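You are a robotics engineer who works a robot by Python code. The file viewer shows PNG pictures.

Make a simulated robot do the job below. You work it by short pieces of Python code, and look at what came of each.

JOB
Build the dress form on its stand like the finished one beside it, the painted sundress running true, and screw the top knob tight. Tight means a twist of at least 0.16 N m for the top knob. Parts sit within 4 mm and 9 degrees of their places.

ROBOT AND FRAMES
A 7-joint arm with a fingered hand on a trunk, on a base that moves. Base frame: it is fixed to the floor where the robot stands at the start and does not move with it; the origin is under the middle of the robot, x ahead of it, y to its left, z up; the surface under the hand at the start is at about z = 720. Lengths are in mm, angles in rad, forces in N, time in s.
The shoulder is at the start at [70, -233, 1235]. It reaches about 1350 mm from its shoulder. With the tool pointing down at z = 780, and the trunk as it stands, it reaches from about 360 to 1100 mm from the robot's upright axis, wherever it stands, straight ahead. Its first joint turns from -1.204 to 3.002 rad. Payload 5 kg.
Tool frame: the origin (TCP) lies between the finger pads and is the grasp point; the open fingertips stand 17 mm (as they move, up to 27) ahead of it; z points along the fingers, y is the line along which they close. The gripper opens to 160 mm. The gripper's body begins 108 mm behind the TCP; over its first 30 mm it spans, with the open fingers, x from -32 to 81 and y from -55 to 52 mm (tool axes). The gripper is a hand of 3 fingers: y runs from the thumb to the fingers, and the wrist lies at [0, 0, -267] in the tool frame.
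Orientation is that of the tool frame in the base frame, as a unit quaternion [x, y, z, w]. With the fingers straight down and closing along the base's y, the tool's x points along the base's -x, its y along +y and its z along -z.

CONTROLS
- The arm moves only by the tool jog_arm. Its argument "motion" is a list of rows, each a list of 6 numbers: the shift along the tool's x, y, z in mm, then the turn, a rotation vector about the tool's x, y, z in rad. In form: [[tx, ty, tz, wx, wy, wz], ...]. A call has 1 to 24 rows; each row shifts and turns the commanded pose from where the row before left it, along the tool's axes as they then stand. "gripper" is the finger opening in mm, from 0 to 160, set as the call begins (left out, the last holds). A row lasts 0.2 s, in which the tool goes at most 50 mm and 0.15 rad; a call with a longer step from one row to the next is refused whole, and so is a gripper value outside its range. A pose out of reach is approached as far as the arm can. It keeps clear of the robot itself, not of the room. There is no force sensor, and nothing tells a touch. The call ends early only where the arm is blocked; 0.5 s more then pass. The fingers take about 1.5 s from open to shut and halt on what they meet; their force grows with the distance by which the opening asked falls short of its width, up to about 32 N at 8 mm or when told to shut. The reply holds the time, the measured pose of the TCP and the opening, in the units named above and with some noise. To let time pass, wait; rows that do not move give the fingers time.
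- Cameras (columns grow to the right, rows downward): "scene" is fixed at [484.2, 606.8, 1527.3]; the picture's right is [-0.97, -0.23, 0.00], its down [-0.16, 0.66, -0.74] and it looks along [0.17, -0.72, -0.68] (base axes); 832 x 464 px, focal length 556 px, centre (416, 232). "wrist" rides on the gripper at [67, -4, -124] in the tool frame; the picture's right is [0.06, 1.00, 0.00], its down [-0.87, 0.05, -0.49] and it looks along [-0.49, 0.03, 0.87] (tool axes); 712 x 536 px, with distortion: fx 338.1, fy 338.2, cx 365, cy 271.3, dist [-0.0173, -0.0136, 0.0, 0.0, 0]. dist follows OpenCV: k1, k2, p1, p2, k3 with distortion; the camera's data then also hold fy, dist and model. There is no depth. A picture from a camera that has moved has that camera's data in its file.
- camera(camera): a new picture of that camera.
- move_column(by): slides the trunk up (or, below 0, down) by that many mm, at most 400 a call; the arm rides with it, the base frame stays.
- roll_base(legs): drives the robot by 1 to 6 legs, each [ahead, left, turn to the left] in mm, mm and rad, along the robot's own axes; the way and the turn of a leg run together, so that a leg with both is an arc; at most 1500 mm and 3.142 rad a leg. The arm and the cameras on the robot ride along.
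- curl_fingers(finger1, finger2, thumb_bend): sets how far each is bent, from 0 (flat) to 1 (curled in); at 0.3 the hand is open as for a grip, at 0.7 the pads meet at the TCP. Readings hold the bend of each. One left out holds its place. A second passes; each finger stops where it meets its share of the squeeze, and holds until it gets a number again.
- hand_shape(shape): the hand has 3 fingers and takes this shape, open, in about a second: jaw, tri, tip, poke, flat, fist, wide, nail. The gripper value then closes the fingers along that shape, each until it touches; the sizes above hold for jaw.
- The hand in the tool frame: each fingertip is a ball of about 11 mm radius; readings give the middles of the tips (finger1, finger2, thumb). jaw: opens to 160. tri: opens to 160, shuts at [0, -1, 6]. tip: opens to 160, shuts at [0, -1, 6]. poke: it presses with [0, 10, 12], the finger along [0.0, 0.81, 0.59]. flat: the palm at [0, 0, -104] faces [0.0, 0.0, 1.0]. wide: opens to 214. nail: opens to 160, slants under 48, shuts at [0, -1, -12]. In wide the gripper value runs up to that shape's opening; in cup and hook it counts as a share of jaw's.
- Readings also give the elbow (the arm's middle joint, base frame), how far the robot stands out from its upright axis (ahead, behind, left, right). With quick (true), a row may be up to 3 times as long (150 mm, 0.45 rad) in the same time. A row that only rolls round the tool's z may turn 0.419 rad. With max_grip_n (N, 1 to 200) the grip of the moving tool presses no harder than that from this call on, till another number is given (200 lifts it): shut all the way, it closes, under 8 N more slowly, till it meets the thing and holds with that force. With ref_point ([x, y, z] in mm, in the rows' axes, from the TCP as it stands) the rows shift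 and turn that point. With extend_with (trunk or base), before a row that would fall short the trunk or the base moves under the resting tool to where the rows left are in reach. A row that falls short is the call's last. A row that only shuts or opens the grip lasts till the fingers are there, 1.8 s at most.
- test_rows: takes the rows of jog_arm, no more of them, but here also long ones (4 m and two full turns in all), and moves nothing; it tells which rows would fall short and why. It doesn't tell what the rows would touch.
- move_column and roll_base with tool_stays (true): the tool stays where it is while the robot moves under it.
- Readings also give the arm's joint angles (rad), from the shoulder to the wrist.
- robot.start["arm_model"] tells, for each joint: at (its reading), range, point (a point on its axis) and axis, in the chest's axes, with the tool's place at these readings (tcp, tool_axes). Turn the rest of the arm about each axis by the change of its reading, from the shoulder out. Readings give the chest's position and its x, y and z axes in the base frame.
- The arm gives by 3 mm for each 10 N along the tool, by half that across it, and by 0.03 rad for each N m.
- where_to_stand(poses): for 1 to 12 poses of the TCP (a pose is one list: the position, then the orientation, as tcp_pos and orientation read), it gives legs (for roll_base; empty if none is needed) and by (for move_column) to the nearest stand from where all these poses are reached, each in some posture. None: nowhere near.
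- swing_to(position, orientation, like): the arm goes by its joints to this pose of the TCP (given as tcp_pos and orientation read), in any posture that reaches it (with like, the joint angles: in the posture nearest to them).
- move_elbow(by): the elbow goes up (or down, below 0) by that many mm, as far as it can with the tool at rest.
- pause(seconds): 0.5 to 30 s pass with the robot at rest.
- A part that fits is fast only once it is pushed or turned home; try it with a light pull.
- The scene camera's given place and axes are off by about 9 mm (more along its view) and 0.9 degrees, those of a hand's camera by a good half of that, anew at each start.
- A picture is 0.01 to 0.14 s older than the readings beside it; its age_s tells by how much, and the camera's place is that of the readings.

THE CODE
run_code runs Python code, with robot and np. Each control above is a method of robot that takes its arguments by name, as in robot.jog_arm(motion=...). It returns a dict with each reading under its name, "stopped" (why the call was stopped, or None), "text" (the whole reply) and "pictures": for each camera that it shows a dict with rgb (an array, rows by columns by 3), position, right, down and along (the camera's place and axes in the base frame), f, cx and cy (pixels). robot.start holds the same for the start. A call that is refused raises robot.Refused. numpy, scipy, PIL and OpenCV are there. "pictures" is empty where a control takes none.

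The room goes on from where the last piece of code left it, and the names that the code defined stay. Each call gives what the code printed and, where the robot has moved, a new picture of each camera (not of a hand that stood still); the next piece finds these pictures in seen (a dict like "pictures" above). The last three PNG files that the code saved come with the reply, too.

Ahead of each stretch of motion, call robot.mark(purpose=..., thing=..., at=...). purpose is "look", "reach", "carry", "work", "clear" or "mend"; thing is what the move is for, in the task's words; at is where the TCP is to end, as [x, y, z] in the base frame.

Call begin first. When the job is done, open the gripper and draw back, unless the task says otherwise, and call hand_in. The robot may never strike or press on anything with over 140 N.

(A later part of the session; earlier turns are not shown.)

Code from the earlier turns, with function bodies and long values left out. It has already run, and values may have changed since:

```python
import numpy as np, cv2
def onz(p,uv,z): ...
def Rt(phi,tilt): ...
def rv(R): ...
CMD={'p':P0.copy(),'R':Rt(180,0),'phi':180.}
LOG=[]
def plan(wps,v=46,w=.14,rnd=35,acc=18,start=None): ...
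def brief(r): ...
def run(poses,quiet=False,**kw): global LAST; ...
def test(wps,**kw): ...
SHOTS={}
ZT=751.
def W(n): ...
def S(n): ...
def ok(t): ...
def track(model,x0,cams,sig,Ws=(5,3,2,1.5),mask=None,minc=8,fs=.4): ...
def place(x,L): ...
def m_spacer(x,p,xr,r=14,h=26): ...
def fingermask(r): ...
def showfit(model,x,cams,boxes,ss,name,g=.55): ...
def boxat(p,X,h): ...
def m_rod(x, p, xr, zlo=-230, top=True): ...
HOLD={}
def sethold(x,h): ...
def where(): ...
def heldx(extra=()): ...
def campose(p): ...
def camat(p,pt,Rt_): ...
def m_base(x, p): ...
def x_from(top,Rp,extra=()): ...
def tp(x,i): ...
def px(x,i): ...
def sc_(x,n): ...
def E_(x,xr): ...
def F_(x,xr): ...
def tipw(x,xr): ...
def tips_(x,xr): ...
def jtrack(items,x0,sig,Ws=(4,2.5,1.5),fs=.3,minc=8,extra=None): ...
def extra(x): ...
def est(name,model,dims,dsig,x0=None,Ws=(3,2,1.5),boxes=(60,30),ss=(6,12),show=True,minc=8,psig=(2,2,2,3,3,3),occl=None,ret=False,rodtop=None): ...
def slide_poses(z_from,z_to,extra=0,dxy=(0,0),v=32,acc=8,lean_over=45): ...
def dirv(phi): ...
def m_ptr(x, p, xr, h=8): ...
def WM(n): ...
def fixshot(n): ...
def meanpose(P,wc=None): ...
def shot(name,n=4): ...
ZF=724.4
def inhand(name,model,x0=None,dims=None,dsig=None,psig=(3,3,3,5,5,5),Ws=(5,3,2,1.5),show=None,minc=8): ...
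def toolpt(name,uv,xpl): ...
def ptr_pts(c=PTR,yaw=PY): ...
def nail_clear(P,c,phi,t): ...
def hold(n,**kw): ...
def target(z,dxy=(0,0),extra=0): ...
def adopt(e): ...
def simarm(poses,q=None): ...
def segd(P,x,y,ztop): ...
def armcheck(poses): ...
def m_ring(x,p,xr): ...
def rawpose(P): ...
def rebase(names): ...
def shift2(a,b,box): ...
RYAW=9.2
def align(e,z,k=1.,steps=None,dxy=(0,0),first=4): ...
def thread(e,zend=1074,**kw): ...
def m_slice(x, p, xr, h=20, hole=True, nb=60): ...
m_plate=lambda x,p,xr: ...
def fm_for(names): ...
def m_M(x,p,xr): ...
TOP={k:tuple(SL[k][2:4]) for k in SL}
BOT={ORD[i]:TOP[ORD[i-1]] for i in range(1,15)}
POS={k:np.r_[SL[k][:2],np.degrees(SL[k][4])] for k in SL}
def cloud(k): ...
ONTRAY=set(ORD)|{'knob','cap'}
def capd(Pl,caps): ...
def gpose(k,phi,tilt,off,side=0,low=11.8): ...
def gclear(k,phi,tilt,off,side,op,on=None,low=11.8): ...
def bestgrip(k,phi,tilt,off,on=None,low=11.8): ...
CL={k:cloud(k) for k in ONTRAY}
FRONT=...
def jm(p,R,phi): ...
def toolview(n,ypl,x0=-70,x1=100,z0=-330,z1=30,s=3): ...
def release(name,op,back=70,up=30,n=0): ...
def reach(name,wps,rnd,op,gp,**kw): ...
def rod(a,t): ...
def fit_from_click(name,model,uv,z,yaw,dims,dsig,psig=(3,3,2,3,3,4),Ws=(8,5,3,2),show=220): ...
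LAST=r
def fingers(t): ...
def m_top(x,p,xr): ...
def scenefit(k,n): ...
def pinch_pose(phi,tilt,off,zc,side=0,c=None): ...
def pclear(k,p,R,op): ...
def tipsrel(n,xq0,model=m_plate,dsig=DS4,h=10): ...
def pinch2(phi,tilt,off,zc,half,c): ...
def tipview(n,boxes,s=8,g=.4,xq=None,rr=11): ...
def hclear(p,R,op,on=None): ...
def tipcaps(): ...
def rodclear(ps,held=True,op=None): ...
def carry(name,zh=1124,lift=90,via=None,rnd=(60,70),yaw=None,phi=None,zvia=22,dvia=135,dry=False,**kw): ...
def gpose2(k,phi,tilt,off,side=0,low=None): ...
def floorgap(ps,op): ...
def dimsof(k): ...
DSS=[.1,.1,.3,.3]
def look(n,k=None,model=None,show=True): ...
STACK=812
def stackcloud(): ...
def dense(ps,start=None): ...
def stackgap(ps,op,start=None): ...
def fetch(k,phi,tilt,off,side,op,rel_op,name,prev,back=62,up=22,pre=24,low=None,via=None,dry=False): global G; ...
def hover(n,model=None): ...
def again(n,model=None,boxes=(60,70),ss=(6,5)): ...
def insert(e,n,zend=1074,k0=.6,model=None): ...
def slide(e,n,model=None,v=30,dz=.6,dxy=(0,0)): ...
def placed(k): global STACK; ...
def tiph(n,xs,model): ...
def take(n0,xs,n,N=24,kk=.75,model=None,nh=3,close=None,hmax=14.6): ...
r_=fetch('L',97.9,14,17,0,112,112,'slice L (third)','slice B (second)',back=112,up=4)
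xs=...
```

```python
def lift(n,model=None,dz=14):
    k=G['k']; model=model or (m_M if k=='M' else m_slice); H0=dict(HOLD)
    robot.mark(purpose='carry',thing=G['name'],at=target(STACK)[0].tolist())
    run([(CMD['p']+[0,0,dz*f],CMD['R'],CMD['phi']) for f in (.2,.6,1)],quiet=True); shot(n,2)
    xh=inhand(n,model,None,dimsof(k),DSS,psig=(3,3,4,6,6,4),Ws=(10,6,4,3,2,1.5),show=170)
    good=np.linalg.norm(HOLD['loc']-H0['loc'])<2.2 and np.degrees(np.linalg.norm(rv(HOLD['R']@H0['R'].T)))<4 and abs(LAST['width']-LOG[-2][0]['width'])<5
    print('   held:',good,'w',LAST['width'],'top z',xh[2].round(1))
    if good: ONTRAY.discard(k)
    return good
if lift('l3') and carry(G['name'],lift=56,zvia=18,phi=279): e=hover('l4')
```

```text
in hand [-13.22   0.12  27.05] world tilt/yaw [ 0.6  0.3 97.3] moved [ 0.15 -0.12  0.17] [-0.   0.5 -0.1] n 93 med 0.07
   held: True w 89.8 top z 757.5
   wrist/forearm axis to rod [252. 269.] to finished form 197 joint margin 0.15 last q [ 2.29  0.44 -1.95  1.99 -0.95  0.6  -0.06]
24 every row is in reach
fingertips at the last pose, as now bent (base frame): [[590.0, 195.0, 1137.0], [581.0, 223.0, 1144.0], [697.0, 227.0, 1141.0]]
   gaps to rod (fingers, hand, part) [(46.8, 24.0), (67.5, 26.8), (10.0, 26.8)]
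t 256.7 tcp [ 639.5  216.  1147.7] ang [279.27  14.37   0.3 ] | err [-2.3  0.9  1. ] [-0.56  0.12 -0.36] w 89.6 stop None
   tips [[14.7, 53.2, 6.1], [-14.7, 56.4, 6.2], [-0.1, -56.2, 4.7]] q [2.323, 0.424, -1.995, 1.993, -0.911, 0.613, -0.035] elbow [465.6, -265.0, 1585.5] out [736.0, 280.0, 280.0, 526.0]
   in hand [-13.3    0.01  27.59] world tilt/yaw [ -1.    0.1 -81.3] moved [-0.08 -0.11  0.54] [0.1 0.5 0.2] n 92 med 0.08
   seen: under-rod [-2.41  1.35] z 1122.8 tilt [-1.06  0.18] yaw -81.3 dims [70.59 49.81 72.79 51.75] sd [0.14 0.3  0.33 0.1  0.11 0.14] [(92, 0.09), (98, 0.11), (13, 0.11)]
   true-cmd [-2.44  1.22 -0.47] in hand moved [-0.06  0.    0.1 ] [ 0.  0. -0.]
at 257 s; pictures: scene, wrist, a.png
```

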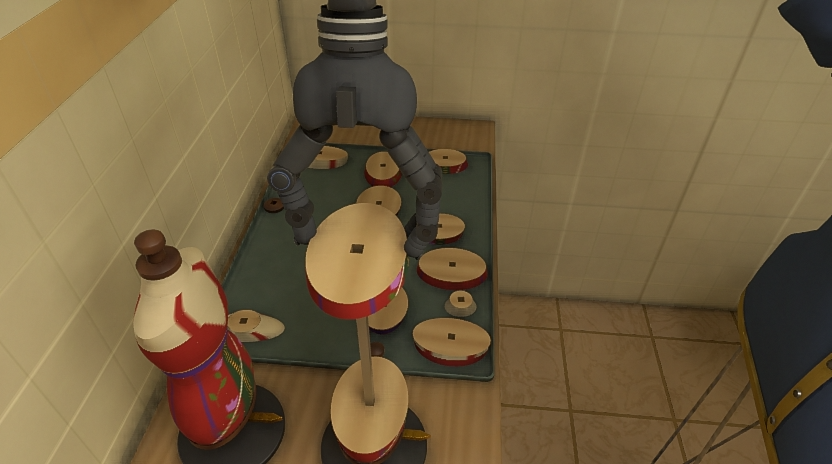

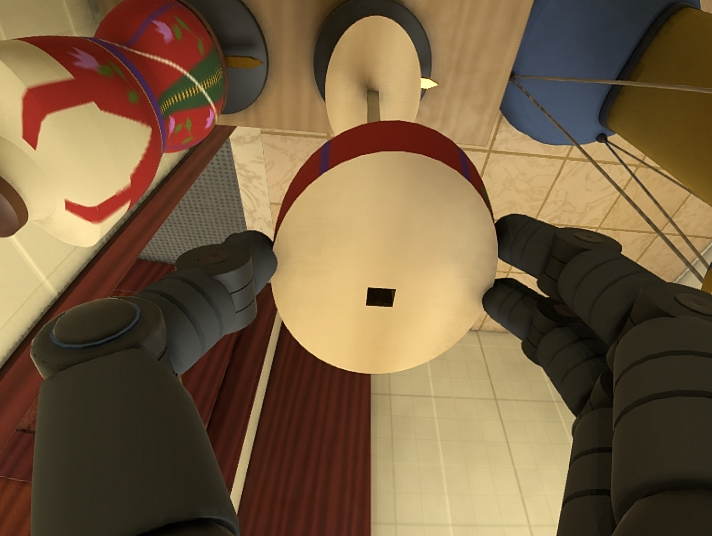

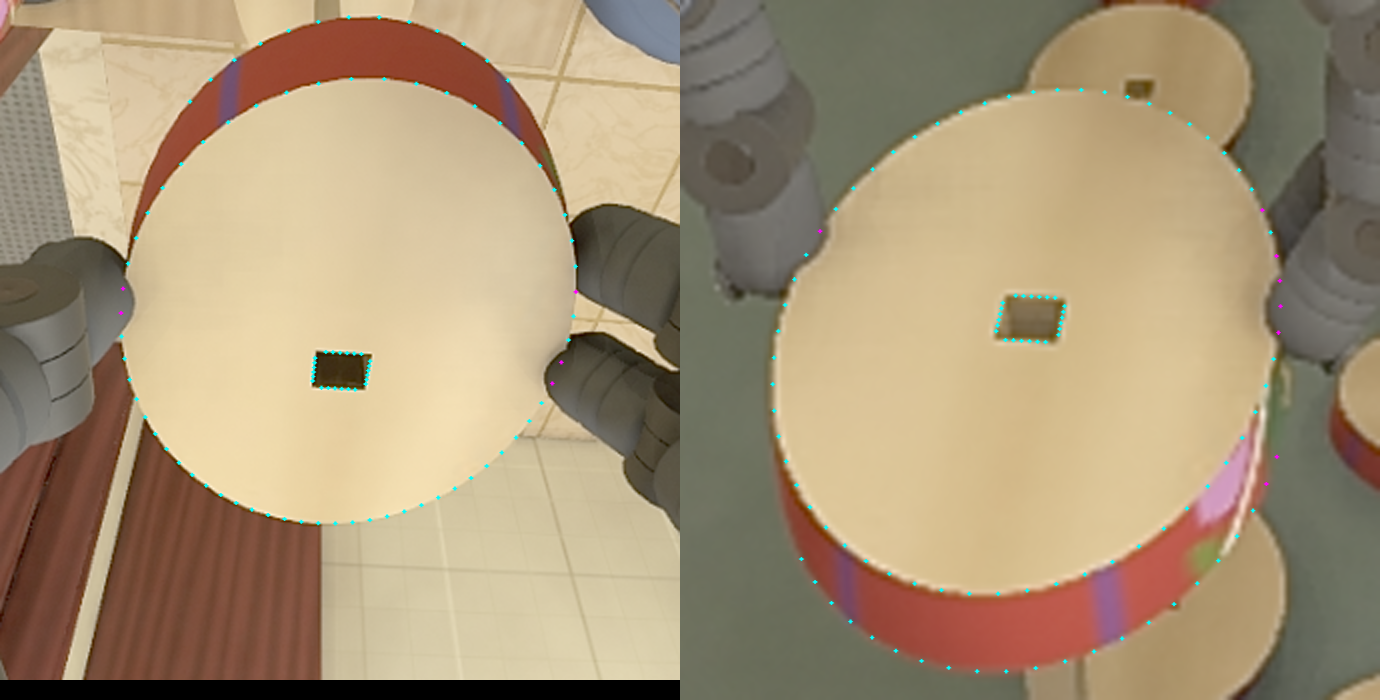

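```python
e=insert(e,'l5')
if e.get('on'): e=slide(e,'l6',dz=-.3)
def gsearch(k,phis,tilt,offs,ops,sides,low=13.5,top=6):
    out=[]
    for phi in phis:
      for off in offs:
        for op in ops:
          for sd in sides:
            p_,R_=gpose2(k,phi,tilt,off,sd,low); h=hclear(p_,R_,op); own=h.pop(k,9); out.append((round(min(own,min(h.values()),4.5)-.02*abs(sd),2),phi,off,op,sd,own,h))
    out.sort(key=lambda a:-a[0])
    for o in out[:top]: print(o)
gsearch('D',(362,365,368,371,374),14,(17,),(100,102,104,106),(-6,-4,-2,0))
```

```text
seen: under-rod [0.54 0.58] z 1103.1 tilt [-0.04 -0.03] yaw -80.8 dims [70.6  49.83 72.8  51.76] sd [0.14 0.3  0.34 0.1  0.11 0.14] [(93, 0.09), (98, 0.12), (9, 0.11)]
   true-cmd [-0.92  1.3  -1.1 ] in hand moved [-0.01  0.    0.04] [ 0.  0. -0.]
t 259.6 tcp [ 642.3  215.2 1096.5] ang [279.82  15.5   -0.03] | err [-0.3  1.7 -1.5] [-0.22 -0.03 -0.12] w 89.6 stop None
   tips [[14.7, 53.2, 6.1], [-14.7, 56.4, 6.2], [-0.1, -56.2, 4.7]] q [2.262, 0.433, -2.021, 2.025, -0.871, 0.525, -0.042] elbow [486.5, -269.5, 1562.1] out [738.0, 280.0, 280.0, 532.0]
   seen: under-rod [-0.3   0.47] z 1074.6 tilt [-0.07 -0.01] yaw -80.9 dims [70.6  49.84 72.8  51.89] sd [0.14 0.3  0.36 0.11 0.13 0.14] [(91, 0.11), (96, 0.1), (2, 0.06)]
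   true-cmd [-1.08  1.58 -0.18] in hand moved [ 0.08 -0.02  0.05] [-0.   0.1  0.1]
   on the rod: True
   wrist/forearm axis to rod [ 95. 159.] to finished form 230 joint margin 0.4 last q [ 1.99  0.38 -2.16  2.04 -0.75  0.2  -0.11]
   rows 12 gaps to rod [(37.8, 11.8), (9.9, 5.5)] every row is in reach
t 262.1 tcp [642.3 211.1 877.9] ang [279.86  15.9    0.76] | err [-0.3 -2.4  2.8] [ 0.04  0.81 -0.09] w 82.9 stop None
   tips [[14.7, 53.2, 6.1], [-14.7, 49.6, 5.2], [0.3, -55.4, 4.5]] q [1.99, 0.382, -2.166, 2.028, -0.75, 0.218, -0.115] elbow [563.9, -245.3, 1439.3] out [740.0, 280.0, 280.0, 509.0]
   seen: under-rod [0.82 0.12] z 850.4 tilt [ 0.13 -2.46] yaw -82.3 dims [70.55 49.75 73.28 51.93] sd [0.14 0.26 0.44 0.14 0.22 0.19] [(67, 0.19), (85, 0.13)]
   true-cmd [ 0.48 -1.    1.9 ] in hand moved [-1.12 -0.24  3.95] [3.3 0.5 0.6]
(1.66, 374, 17, 100, -2, 1.7, {'C': 1.9, 'N': 4.8})
(1.62, 374, 17, 104, -4, 1.7, {'N': 2.3, 'C': 2.3})
(1.52, 374, 17, 106, -4, 2.7, {'C': 1.6, 'N': 1.7})
(1.16, 374, 17, 102, -2, 2.7, {'C': 1.2, 'N': 4.2})
(0.82, 371, 17, 102, -4, 0.9, {'C': 1.0, 'N': 5.8})
(0.78, 371, 17, 106, -6, 0.9, {'C': 1.4, 'N': 3.7})
at 262 s; pictures: scene, wrist, a.png
```

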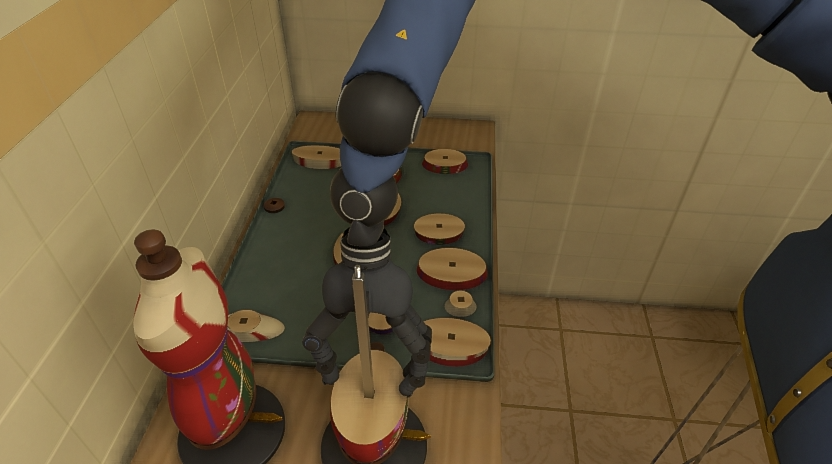

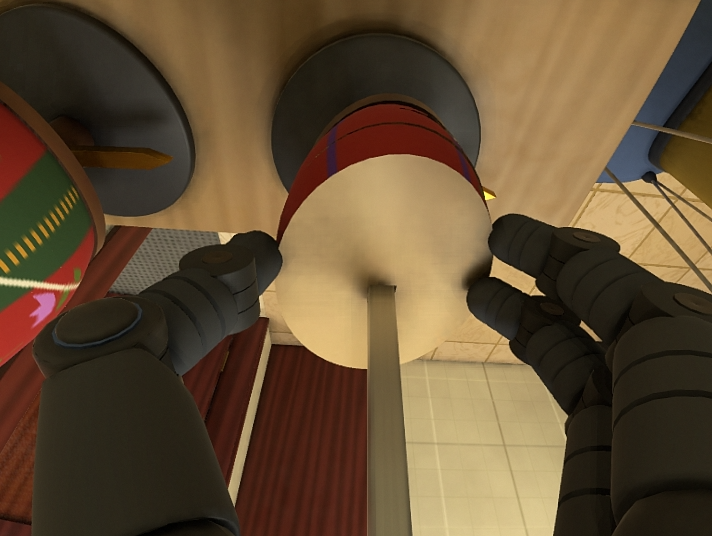

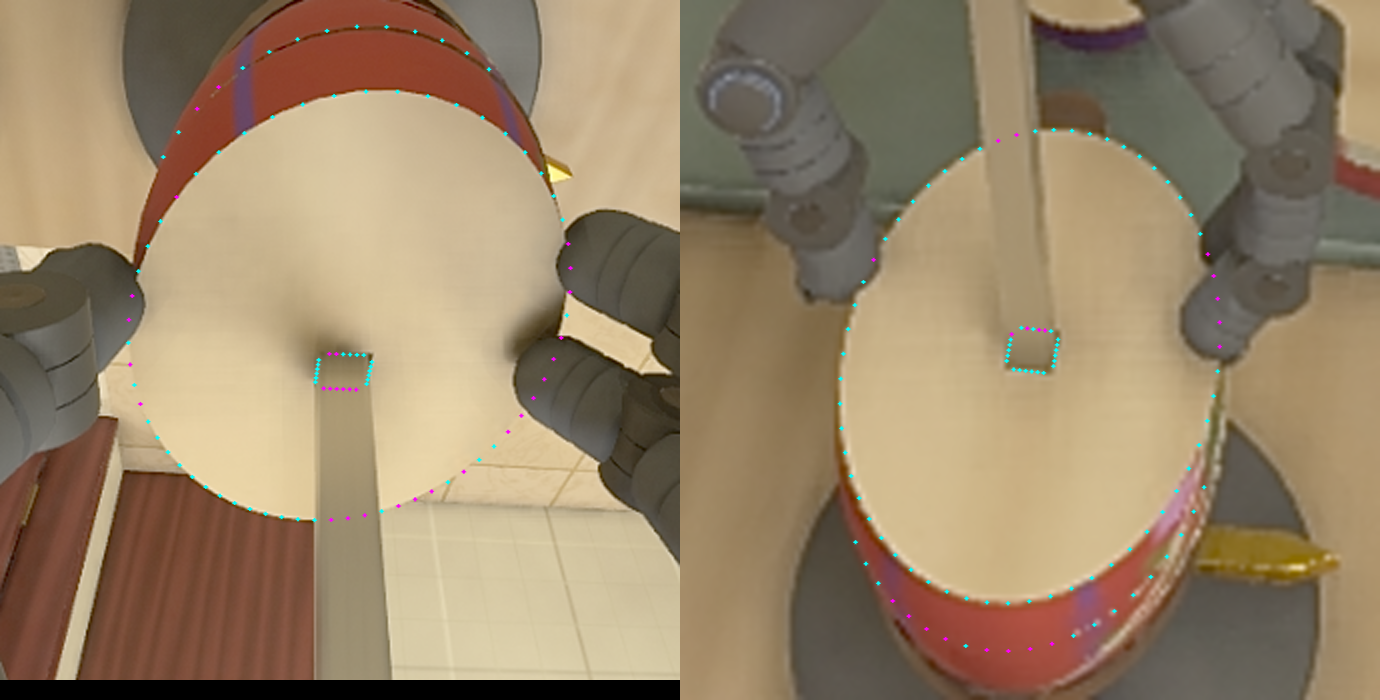

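```python
placed('L'); STACK=871.5
gsearch('D',(374,376,378),14,(17,),(100,102,104),(-4,-3,-2,-1),top=5)
```

```text
(2.48, 376, 17, 100, -1, 2.6, {'C': 2.5, 'N': 3.8})
(2.36, 376, 17, 102, -2, 2.6, {'N': 2.4, 'C': 2.7})
(2.08, 378, 17, 100, -1, 2.4, {'N': 2.1, 'C': 4.0})
(1.78, 376, 17, 102, -1, 3.6, {'C': 1.8, 'N': 3.1})
(1.66, 374, 17, 100, -2, 1.7, {'C': 1.9, 'N': 4.8})
at 262 s; pictures: none, as the robot has not moved
```

```python
r_=fetch('D',376,14,17,-1.5,101,112,'slice D (fourth)','slice L (third)',back=70,up=6)
if r_: xs=look('d1')
```

```text
grip gaps {'C': 2.1, 'D': 2.4, 'N': 2.6}
   wrist/forearm axis to rod [107. 168.] to finished form 234 joint margin -0.17 last q [ 2.11  0.49 -2.74  2.01 -0.74  0.32 -2.16]
   rows 19 gaps to rod [(48.0, 0.0), (12.8, 0.0)] to tray things (12.6, 'D', 18) to stack 6 [6]
   every row is in reach
t 269.2 tcp [ 609.2 -145.4  771. ] ang [15.88 14.5  -0.05] | err [ 0.5 -2.1  0.7] [-0.09  0.5  -0.12] w 99.3 stop None
   tips [[14.5, 61.7, 6.1], [-15.3, 62.0, 5.8], [-0.2, -62.8, 5.0]] q [1.888, 0.747, -2.288, 1.986, -1.19, 0.208, -2.278] elbow [488.2, -420.7, 1344.5] out [742.0, 280.0, 280.0, 698.0]
   seen [ 592.58 -148.77  744.02    0.1    -0.02    7.8    65.86   45.94   70.47   49.77] shift [ 1.26  1.12 -0.45] 101 0.08 pose-cmd [-0.44 -1.39  0.47]
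at 269 s; pictures: scene, wrist, a.png
```

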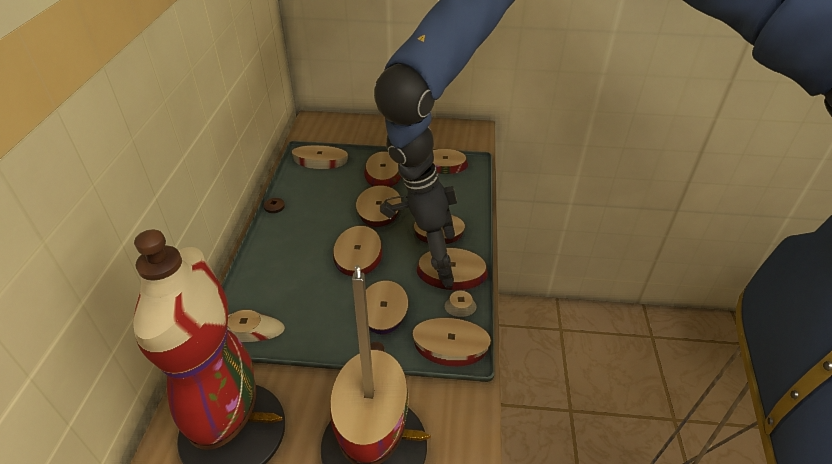

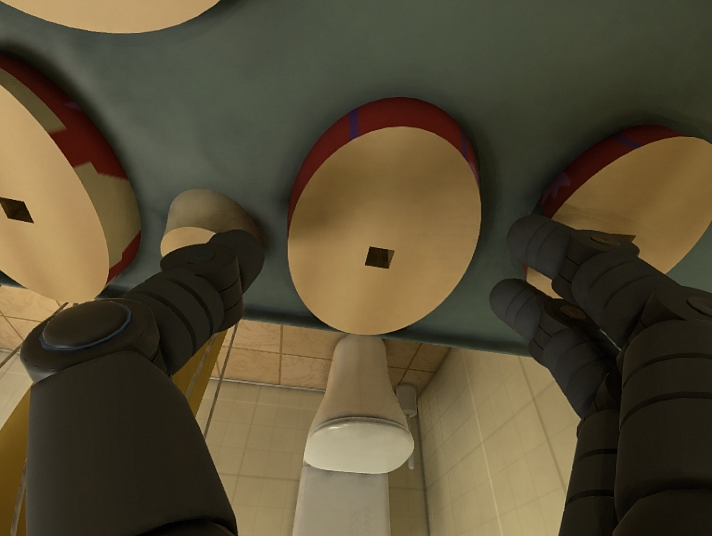

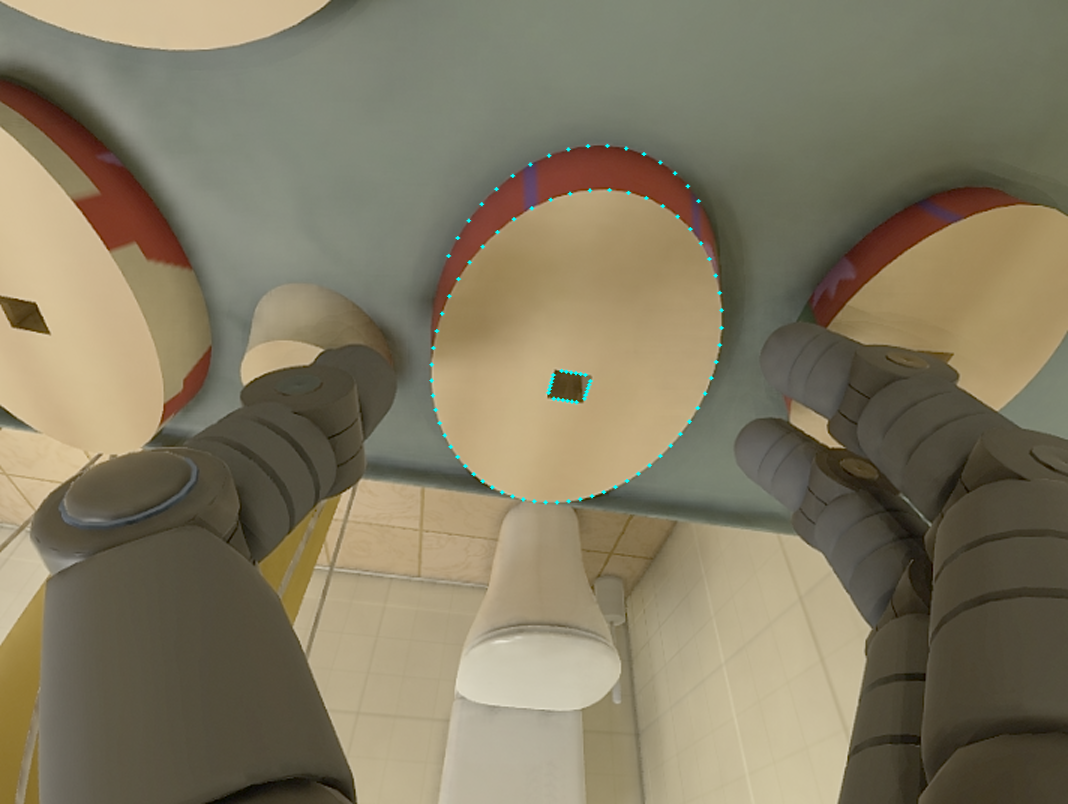

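```python
def take(n0,xs,n,N=26,kk=.75,model=None,nh=4,close=None,hmax=14.6,op2=None,press=1.8):
    k=G['k']; model=model or (m_M if k=='M' else m_slice)
    ep=meanpose(SHOTS[n0][0])[0]-CMD['p']; gp,gR=gpose2(k,G['phi'],G['tilt'],G['off'],G['side'],G['low'])
    d=xs[:3]-np.r_[POS[k][:2],ZT]; gp=gp+d-ep*[kk,kk,.9]
    h=CMD['p'][2]-gp[2]; lat=gp-CMD['p']; lat[2]=0
    ps=[(CMD['p']+lat*a-[0,0,h*b],gR,G['phi']) for a,b in ((.6,.1),(1,.34),(1,.68),(1,.92),(1,1))]
    run(ps,quiet=True,**({} if op2 is None else dict(gripper=op2))); xs,rel=tiph(n+'p',xs,model); extra=press
    if rel[:,2].min()>hmax+3 or LAST['stopped']: print('TIPS TOO HIGH'); brief(LAST); return None
    if rel[:,2].min()>hmax: extra+=rel[:,2].min()-hmax+1
    run([(CMD['p']-[0,0,extra],CMD['R'],CMD['phi'])]*(nh+2),gripper=close or max(0,G['op']-34),max_grip_n=N,quiet=True); hold(1); shot(n,4)
    HOLD.update(h=20,ab=tuple(np.maximum(TOP[k],BOT[k]))); yw=(POS[k][2]+RYAW+180-FRONT[k])%360; HOLD['yaw']=RYAW+90*round((yw-RYAW)/90); HOLD.pop('loc',None)
    xh=inhand(n,model,xs,dsig=DSS,psig=(4,4,3,3,3,5),Ws=(10,6,4,3,2,1.5),show=170); tipsrel(n,xh,model,DSS,20); print('   wanted yaw',HOLD['yaw'],round(yw,1)); return xh
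xh=take('d1',xs,'d2',op2=98,kk=.85)
if xh is not None: good=lift('d3',dz=16)
```

```text
tips before closing [[39.4, -52.1, 12.9], [10.7, -56.9, 20.3], [8.5, 64.7, 17.4]] 99 0.09
t 272.1 tcp [ 609.1 -142.1  746.4] ang [15.83 14.23  0.58] | err [-1.2 -1.1  2.7] [-0.62  0.06 -0.18] w 82.5 stop None
   tips [[14.5, 50.9, 6.2], [-14.5, 53.4, 5.9], [-0.3, -53.2, 4.1]] q [1.813, 0.75, -2.238, 1.963, -1.215, 0.159, -2.281] elbow [496.3, -423.5, 1315.7] out [748.0, 280.0, 280.0, 698.0]
   in hand [-13.39  -1.53  26.04] world tilt/yaw [ 0.2 -0.   8.2]  n 96 med 0.09
d2 [ 590.61 -146.19  743.61    0.18   -0.03    8.18] 96 0.09 tcp rel [19.33  1.33 21.94] ang [ 7.68 14.19  0.71] tips [[38.6, -47.6, 13.0], [11.1, -53.7, 20.4], [10.9, 53.8, 17.4]]
   wanted yaw 279.2 279.1
   in hand [-19.88  -2.24  34.78] world tilt/yaw [ 1.2  3.9 21.3] moved [-6.48 -0.7   8.74] [ -1.1  -3.  -13.2] n 13 med 0.07
   held: False w 42.2 top z 752.4
at 273 s; pictures: scene, wrist, a.png
```

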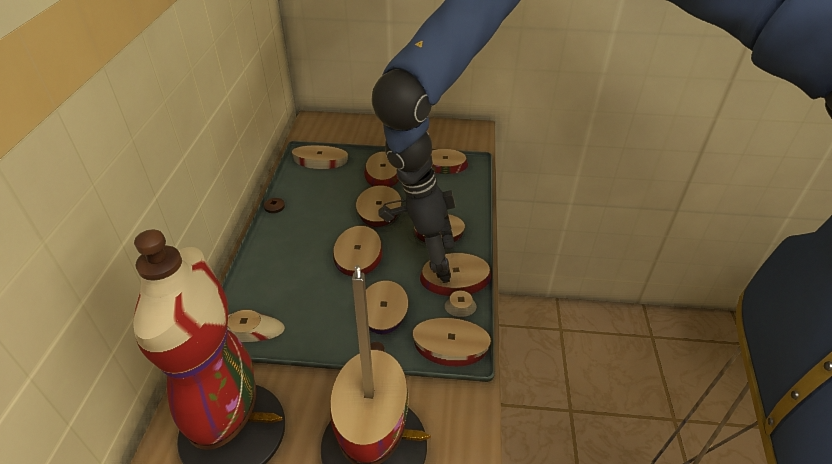

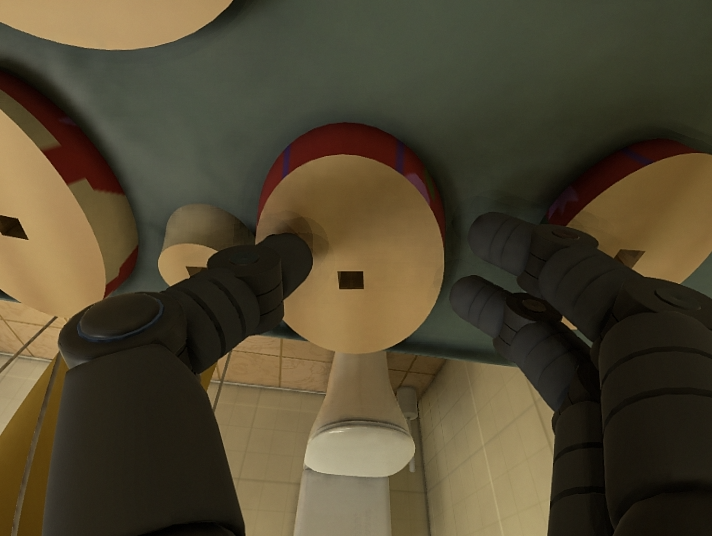

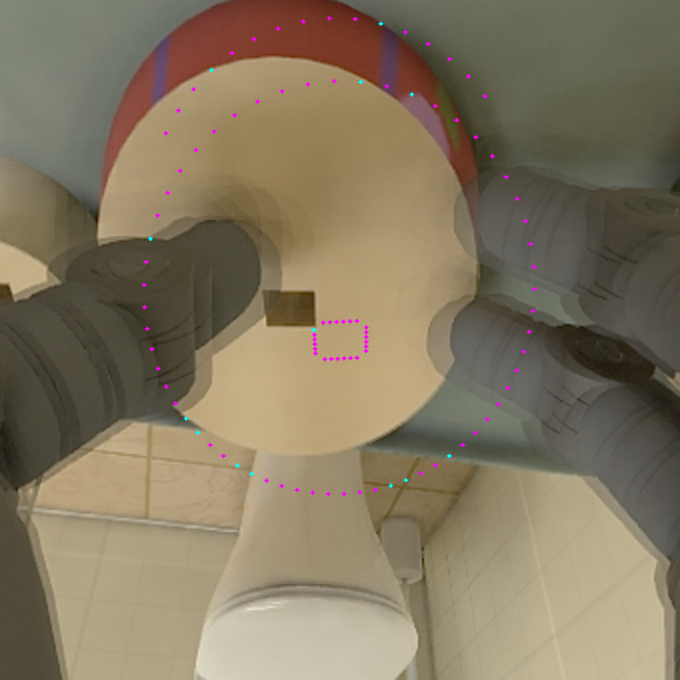

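```python
shot('d4',4); print(LAST['width'])
def refit(k,n,x0=None,Ws=(8,6,4,3,2,1.5),sig=(6,6,.5,.01,.01,8),cams=None,upd=True):
    model=m_M if k=='M' else m_slice; cams=cams or [W(n),S(n)]
    x0=np.r_[POS[k][:2],ZT,0,0,POS[k][2]] if x0 is None else np.r_[x0[:2],ZT,0,0,x0[2]]
    xs,inf=track(model,np.r_[x0,dimsof(k)],cams,np.r_[sig,DSS],Ws=Ws,mask=fingermask(LAST)); print(k,xs.round(2),'moved',(xs[[0,1,5]]-POS[k]).round(1),inf['n'],inf['med'])
    if upd: POS[k]=xs[[0,1,5]].copy(); CL[k]=cloud(k)
    return xs
w=W('d4'); c=onz(w,np.array([[350.5,280.]]),ZT)[0] if onz(w,np.array([[350.5,280.]]),ZT).ndim>1 else onz(w,np.array([350.5,280.]),ZT); print(c)
xs=refit('D','d4',[c[0],c[1],16]); showfit(m_slice,xs,[w,S('d4')],[(150,80,560,400),(380,200,520,330)],[2.2,5],'a.png')
refit('C','d4',upd=False); refit('N','d4',upd=False,Ws=(3,2,1.5))
```

```text
42.2
[ 583.823 -135.253  744.464]
D [ 583.38 -135.36  744.09    0.     -0.     20.25   65.2    45.55   69.72   49.31] moved [-7.9 14.5 12.4] 177 0.28
C [ 639.65 -254.88  742.41    0.      0.     16.17   53.74   39.76   51.     37.02] moved [0.8 0.5 1.1] 85 0.28
N [559.9  -65.12 744.58   0.    -0.    17.48  22.28  21.05  30.79  24.96] moved [ 0.8 -0.  -1.5] 161 0.18
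at 273 s; pictures: a.png
```

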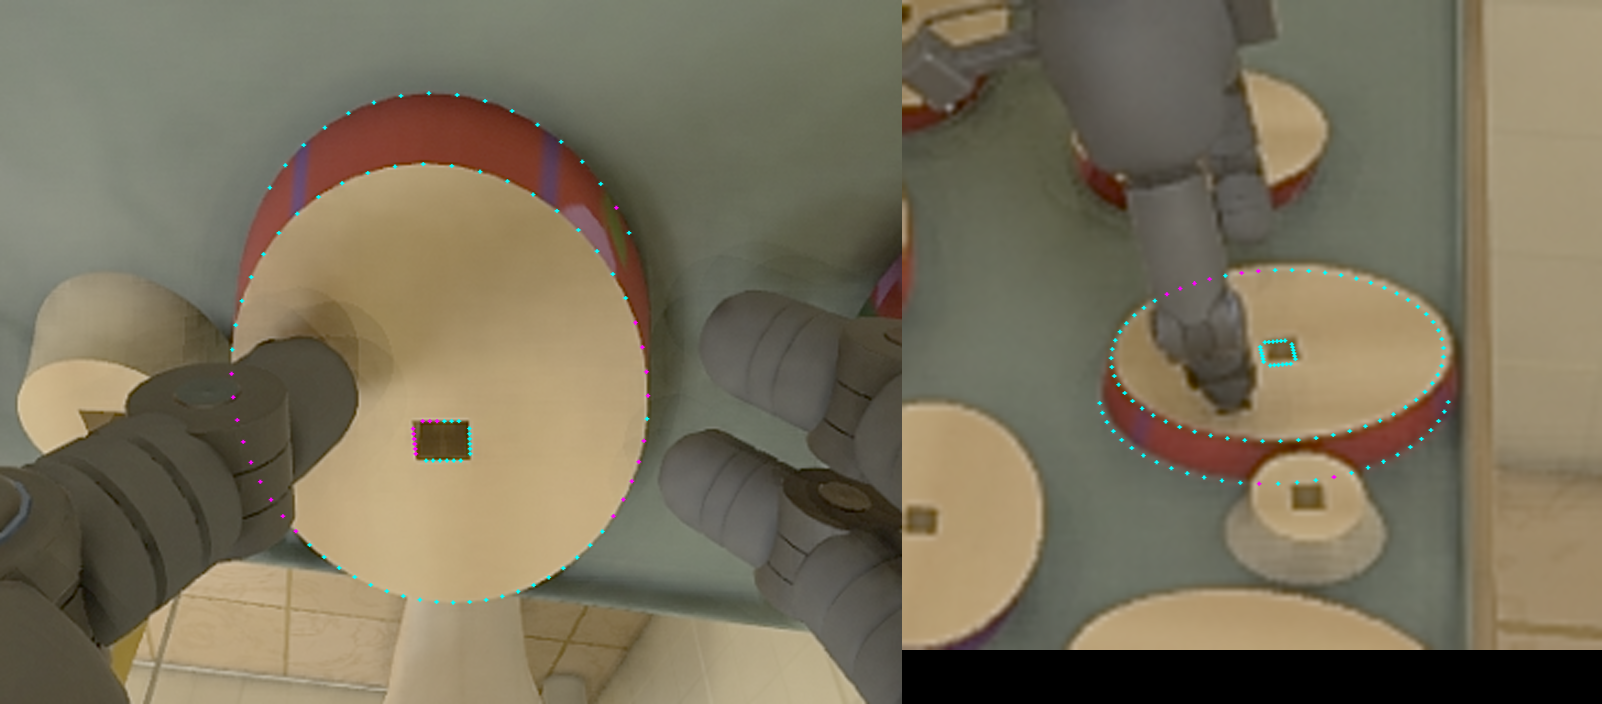

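```python
FRONT['D']=POS['D'][2]+270
def regrip_to(k,phi,tilt,off,side,op,low,name,up=14,pre=24,purpose='mend'):
    global G
    gp,gR=gpose2(k,phi,tilt,off,side,low); G=dict(k=k,phi=phi,tilt=tilt,off=off,side=side,op=op,low=low,name=name); print('   grip gaps',hclear(gp,gR,op+2))
    dph=phi-CMD['phi']; wps=[(CMD['p']+[0,0,up],CMD['R'],CMD['phi']),(gp+[0,0,pre+8],Rt(phi-dph*.12,tilt),phi-dph*.12),(gp+[0,0,pre],gR,phi)]
    ps=plan(wps,rnd=(10,20),acc=14); armcheck(ps); t=test(wps,rnd=(10,20),acc=14); fg=floorgap(ps[1:],op); print('   to tray things',fg)
    if not ok(t) or fg[0]<3: print('NOT RUN'); return None
    robot.mark(purpose=purpose,thing=name,at=gp.tolist()); return run(ps,gripper=op)
if regrip_to('D',290.3,0,0,0,144,10.0,'slice D (fourth)',pre=27): xs=look('d5')
```

```text
grip gaps {'rim': -5.2, 'D': 4.4, 'I': 26.2}
   wrist/forearm axis to rod [347. 347.] to finished form 414 joint margin 0.23 last q [ 1.79  0.93 -2.13  2.19 -1.18 -0.11 -0.73]
14 every row is in reach
fingertips at the last pose, as now bent (base frame): [[545.0, -166.0, 763.0], [537.0, -137.0, 763.0], [622.0, -122.0, 766.0]]
   to tray things (9.9, 'C', 0)
t 276.8 tcp [ 581.8 -134.8  770.2] ang [290.2   -0.36   0.31] | err [-1.6  0.6  2.6] [-0.44  0.17 -0.1 ] w 143.4 stop None
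   tips [[14.7, 82.2, 5.6], [-14.7, 83.5, 6.2], [-0.5, -83.9, 4.7]] q [1.791, 0.927, -2.121, 2.19, -1.197, -0.11, -0.714] elbow [428.0, -494.8, 1295.1] out [681.0, 280.0, 280.0, 762.0]
   seen [ 581.97 -136.63  744.52    0.08    0.     20.43   65.85   45.88   70.43   49.64] shift [-1.4  -1.27  0.05] 94 0.1 pose-cmd [-1.05  0.07  1.61]
at 277 s; pictures: scene, wrist, a.png
```

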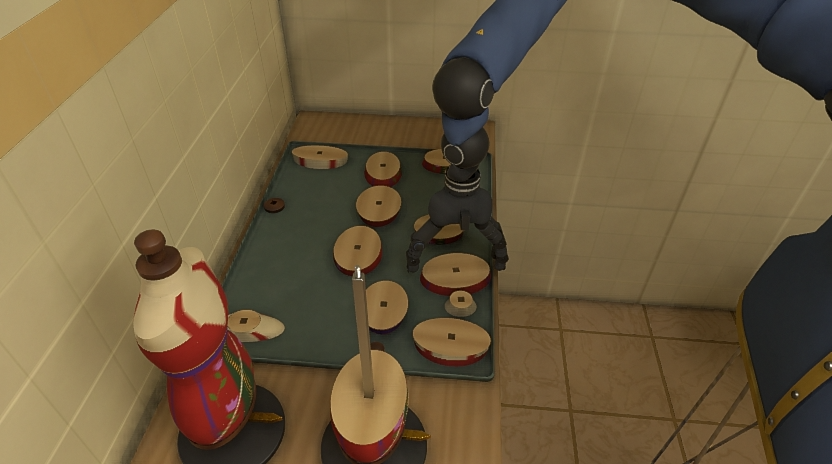

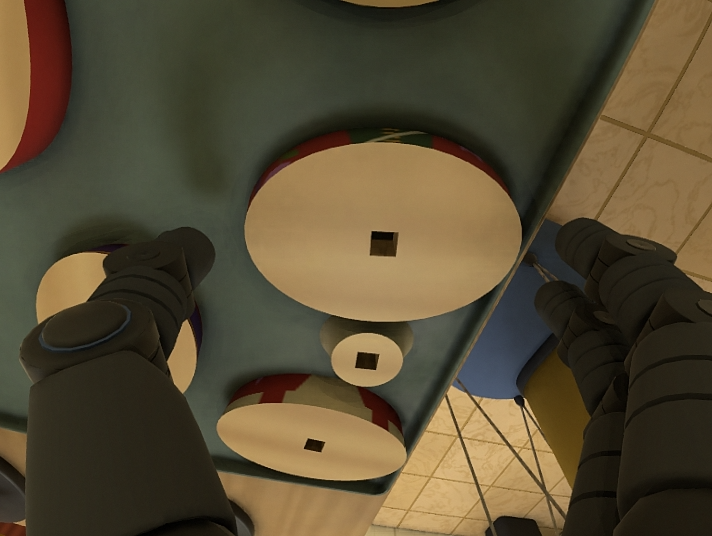

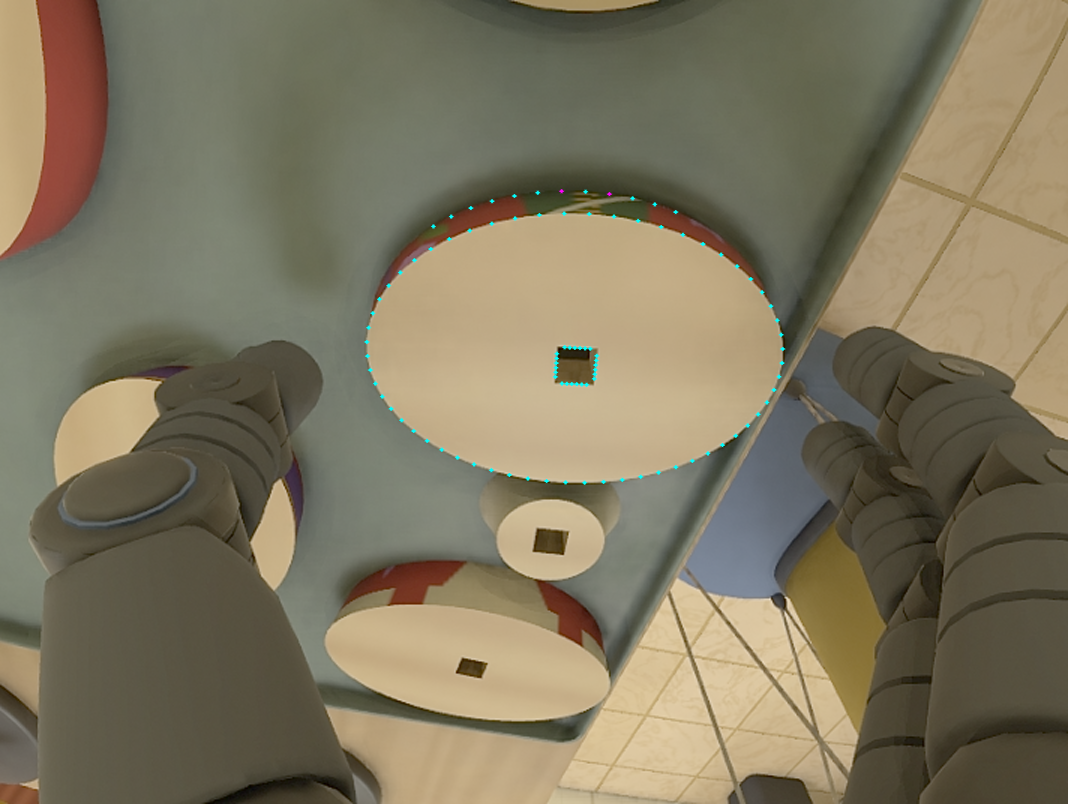

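```python
ep=meanpose(SHOTS['d5'][0])[0]-CMD['p']; POS['D']=xs[[0,1,5]].copy(); CL['D']=cloud('D'); ax=dirv(xs[5]); gR=Rt(xs[5]+270,0); ph=xs[5]+270
def at(s,hz): return np.r_[xs[:2],ZF+hz+6]+ax*s-ep*.8
for s_,hz in ((0,21),(8,20.5),(26,20),(22,10.5)): print(s_,hz,{k_:v for k_,v in hclear(at(s_,hz)+ep*.8,gR,146,ONTRAY-{'D'}).items()})
ps=[(at(s_,hz),gR,ph) for s_,hz in ((0,35),(0,27),(2,22),(7,21),(13,21),(19,21),(24,21),(26,20),(24,16),(21,12),(20,10.2))]
run(ps); shot('d6',4); xs2=refit('D','d6',np.r_[xs[:2]+ax[:2]*17,xs[5]],cams=[W('d6')],sig=(6,6,2,.2,.2,6)); _=tipsrel('d6',xs2,m_slice,DSS,20)
```

```text
0 21 {'rim': 4.3, 'I': 27.5, 'N': 69.5}
8 20.5 {'rim': 2.8, 'I': 21.5, 'N': 63.4}
26 20 {'rim': 7.7, 'I': 9.8, 'N': 50.9}
22 10.5 {'rim': -0.7, 'I': 12.5, 'N': 51.2}
t 279.4 tcp [ 601.6 -130.2  741.7] ang [290.36  -0.07   0.51] | err [ 0.  -0.5  2.4] [-0.25  0.45 -0.07] w 142.1 stop None
   tips [[15.5, 83.3, 6.5], [-14.9, 78.6, 7.4], [-0.5, -83.9, 4.7]] q [1.747, 0.89, -2.128, 2.122, -1.164, -0.117, -0.747] elbow [443.6, -478.7, 1282.8] out [700.0, 280.0, 280.0, 749.0]
D [ 598.81 -131.38  743.47    0.12   -0.12   20.03   65.84   45.89   70.35   49.66] moved [16.8  5.2 -0.4] 94 0.11
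d6 [ 598.8  -131.42  743.49    0.21   -0.14   19.99] 94 0.12 tcp rel [ 2.85  0.54 17.71] ang [270.35  -0.2    0.71] tips [[-80.4, -15.5, 12.3], [-75.9, 14.9, 11.2], [86.7, 1.5, 12.0]]
at 279 s; pictures: scene, wrist
```

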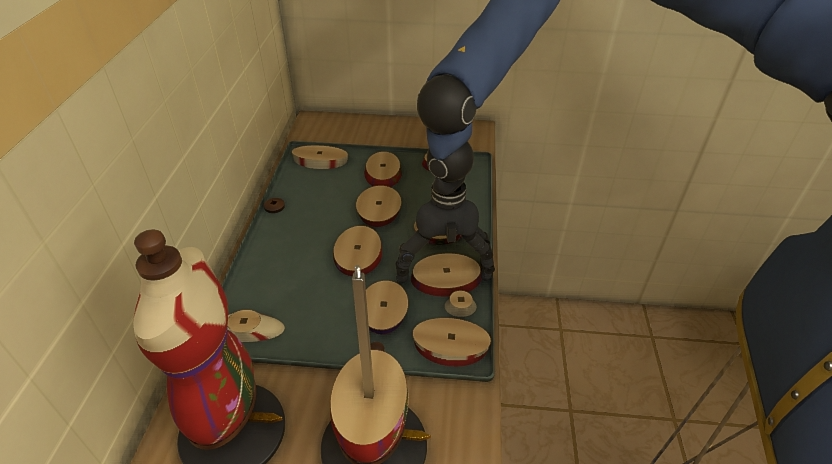

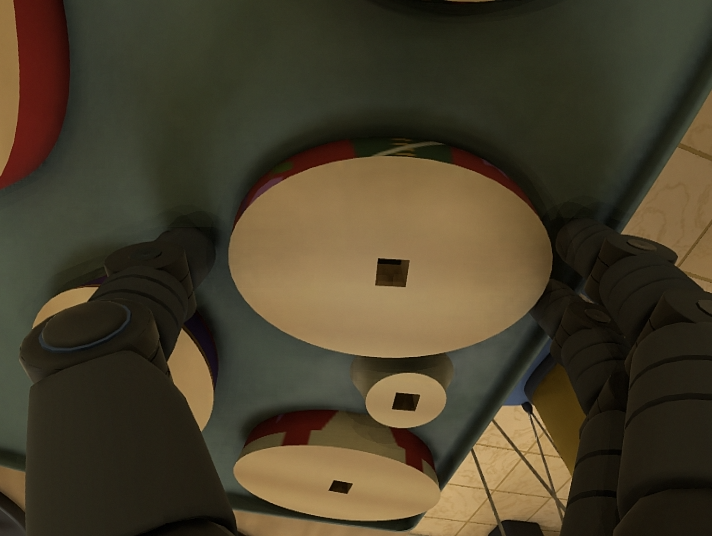

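```python
def squeeze(xs,n,close,N=26,nh=4,d=(0,0,0),model=None):
    k=G['k']; model=model or (m_M if k=='M' else m_slice)
    run([(CMD['p']+d,CMD['R'],CMD['phi'])]*(nh+2),gripper=close,max_grip_n=N,quiet=True); hold(1); shot(n,4)
    HOLD.update(h=20,ab=tuple(np.maximum(TOP[k],BOT[k]))); yw=(POS[k][2]+RYAW+180-FRONT[k])%360; HOLD['yaw']=RYAW+90*round((yw-RYAW)/90); HOLD.pop('loc',None)
    xh=inhand(n,model,xs,dsig=DSS,psig=(5,5,3,3,3,5),Ws=(12,8,4,3,2,1.5),show=190); tipsrel(n,xh,model,DSS,20); print('   wanted yaw',HOLD['yaw'],round(yw,1)); return xh
xh=squeeze(xs2,'d7',116,N=22,d=ax*1.5+[0,0,-1]); good=lift('d8',dz=14)
```

```text
t 281.0 tcp [ 603.4 -130.6  740.9] ang [290.2   -0.38   0.15] | err [ 0.4 -1.4  2.6] [-0.41  0.01 -0.23] w 133.0 stop None
   tips [[14.8, 74.8, 6.8], [-15.3, 76.0, 8.0], [-0.4, -75.0, 6.2]] q [1.745, 0.892, -2.128, 2.126, -1.161, -0.127, -0.745] elbow [441.8, -481.6, 1282.3] out [695.0, 280.0, 280.0, 750.0]
   in hand [-0.09  1.78 17.49] world tilt/yaw [ 0.1  0.  19.4]  n 94 med 0.1
d7 [ 600.82 -130.11  742.94    0.17    0.05   19.37] 95 0.1 tcp rel [ 1.84  0.07 17.46] ang [270.92  -0.39   0.2 ] tips [[-72.7, -16.0, 11.0], [-74.4, 14.1, 9.6], [76.8, 1.6, 11.0]]
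   wanted yaw 279.2 279.0
   in hand [-0.25  1.36 17.9 ] world tilt/yaw [ 0.7  0.4 19.3] moved [-0.17 -0.42  0.41] [-0.2 -0.6  0. ] n 95 med 0.09
   held: True w 132.5 top z 755.7
at 282 s; pictures: scene, wrist, a.png
```

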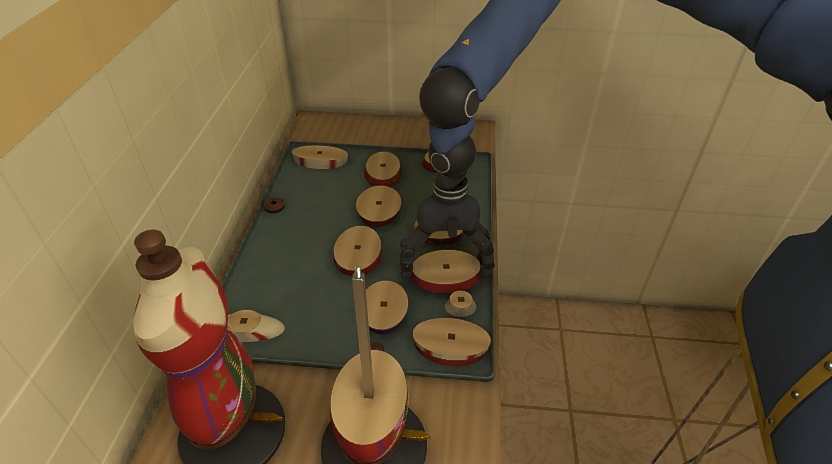

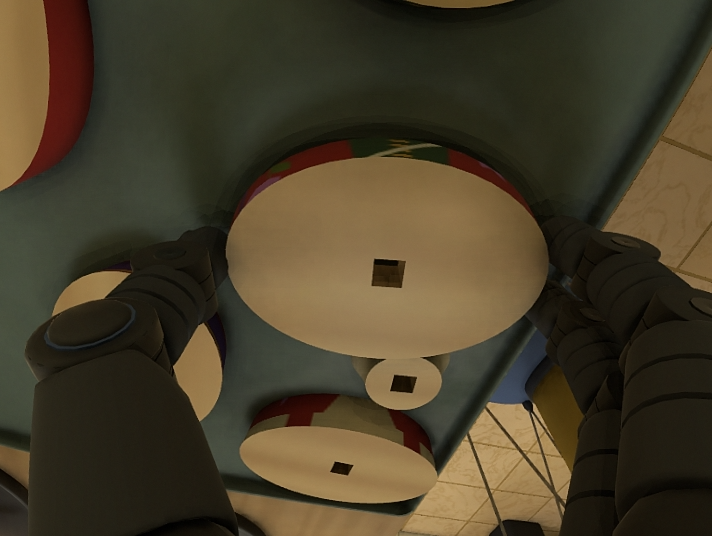

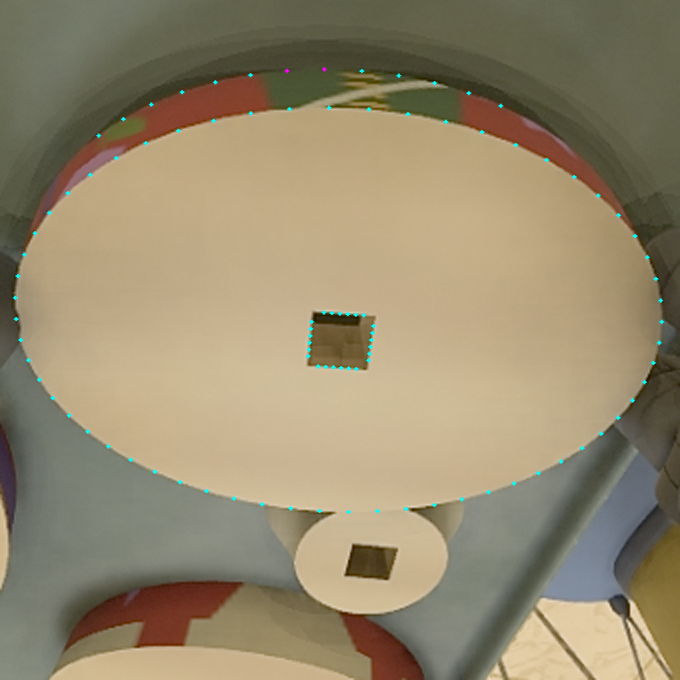

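```python
H0=dict(HOLD); hold(2,quiet=True); shot('d9',2); inhand('d9',m_slice,None,dimsof('D'),DSS)
if np.linalg.norm(HOLD['loc']-H0['loc'])<.25 and carry(G['name'],lift=56,zvia=22): e=hover('d10')
```

```text
in hand [-0.25  1.36 17.9 ] world tilt/yaw [ 0.7  0.5 19.3] moved [ 0.01 -0.    0.  ] [ 0.  0. -0.] n 96 med 0.1
   wrist/forearm axis to rod [284. 334.] to finished form 304 joint margin -0.02 last q [ 2.12  0.29 -1.69  1.87 -1.45  0.53  1.41]
18 every row is in reach
fingertips at the last pose, as now bent (base frame): [[610.0, 305.0, 1134.0], [640.0, 312.0, 1132.0], [651.0, 161.0, 1136.0]]
   gaps to rod (fingers, hand, part) [(28.7, 14.5), (58.6, 16.2), (10.0, 17.8)]
t 286.5 tcp [ 640.2  233.  1142.2] ang [189.88  -1.09  -0.6 ] | err [ 1.6 -0.2  0.3] [-0.65  0.05 -0.29] w 130.1 stop None
   tips [[15.1, 74.8, 6.8], [-14.4, 74.8, 8.0], [-0.4, -75.0, 6.2]] q [2.307, 0.244, -1.922, 1.895, -1.201, 0.639, 1.463] elbow [486.5, -165.1, 1596.1] out [699.0, 280.0, 280.0, 418.0]
   in hand [-0.32  1.24 17.85] world tilt/yaw [ -0.7   1.1 -81.1] moved [-0.08 -0.12 -0.05] [0.1 1.  0.2] n 97 med 0.12
   seen: under-rod [ 0.97 -0.02] z 1124.5 tilt [-0.76  1.31] yaw -81.1 dims [65.87 46.01 70.55 49.81] sd [0.16 0.38 0.38 0.14 0.21 0.17] [(97, 0.13), (45, 0.15), (0, 0)]
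   true-cmd [0.84 0.19 0.57] in hand moved [-0.05  0.01  0.13] [-0.   0.3  0. ]
at 286 s; pictures: scene, wrist, a.png
```

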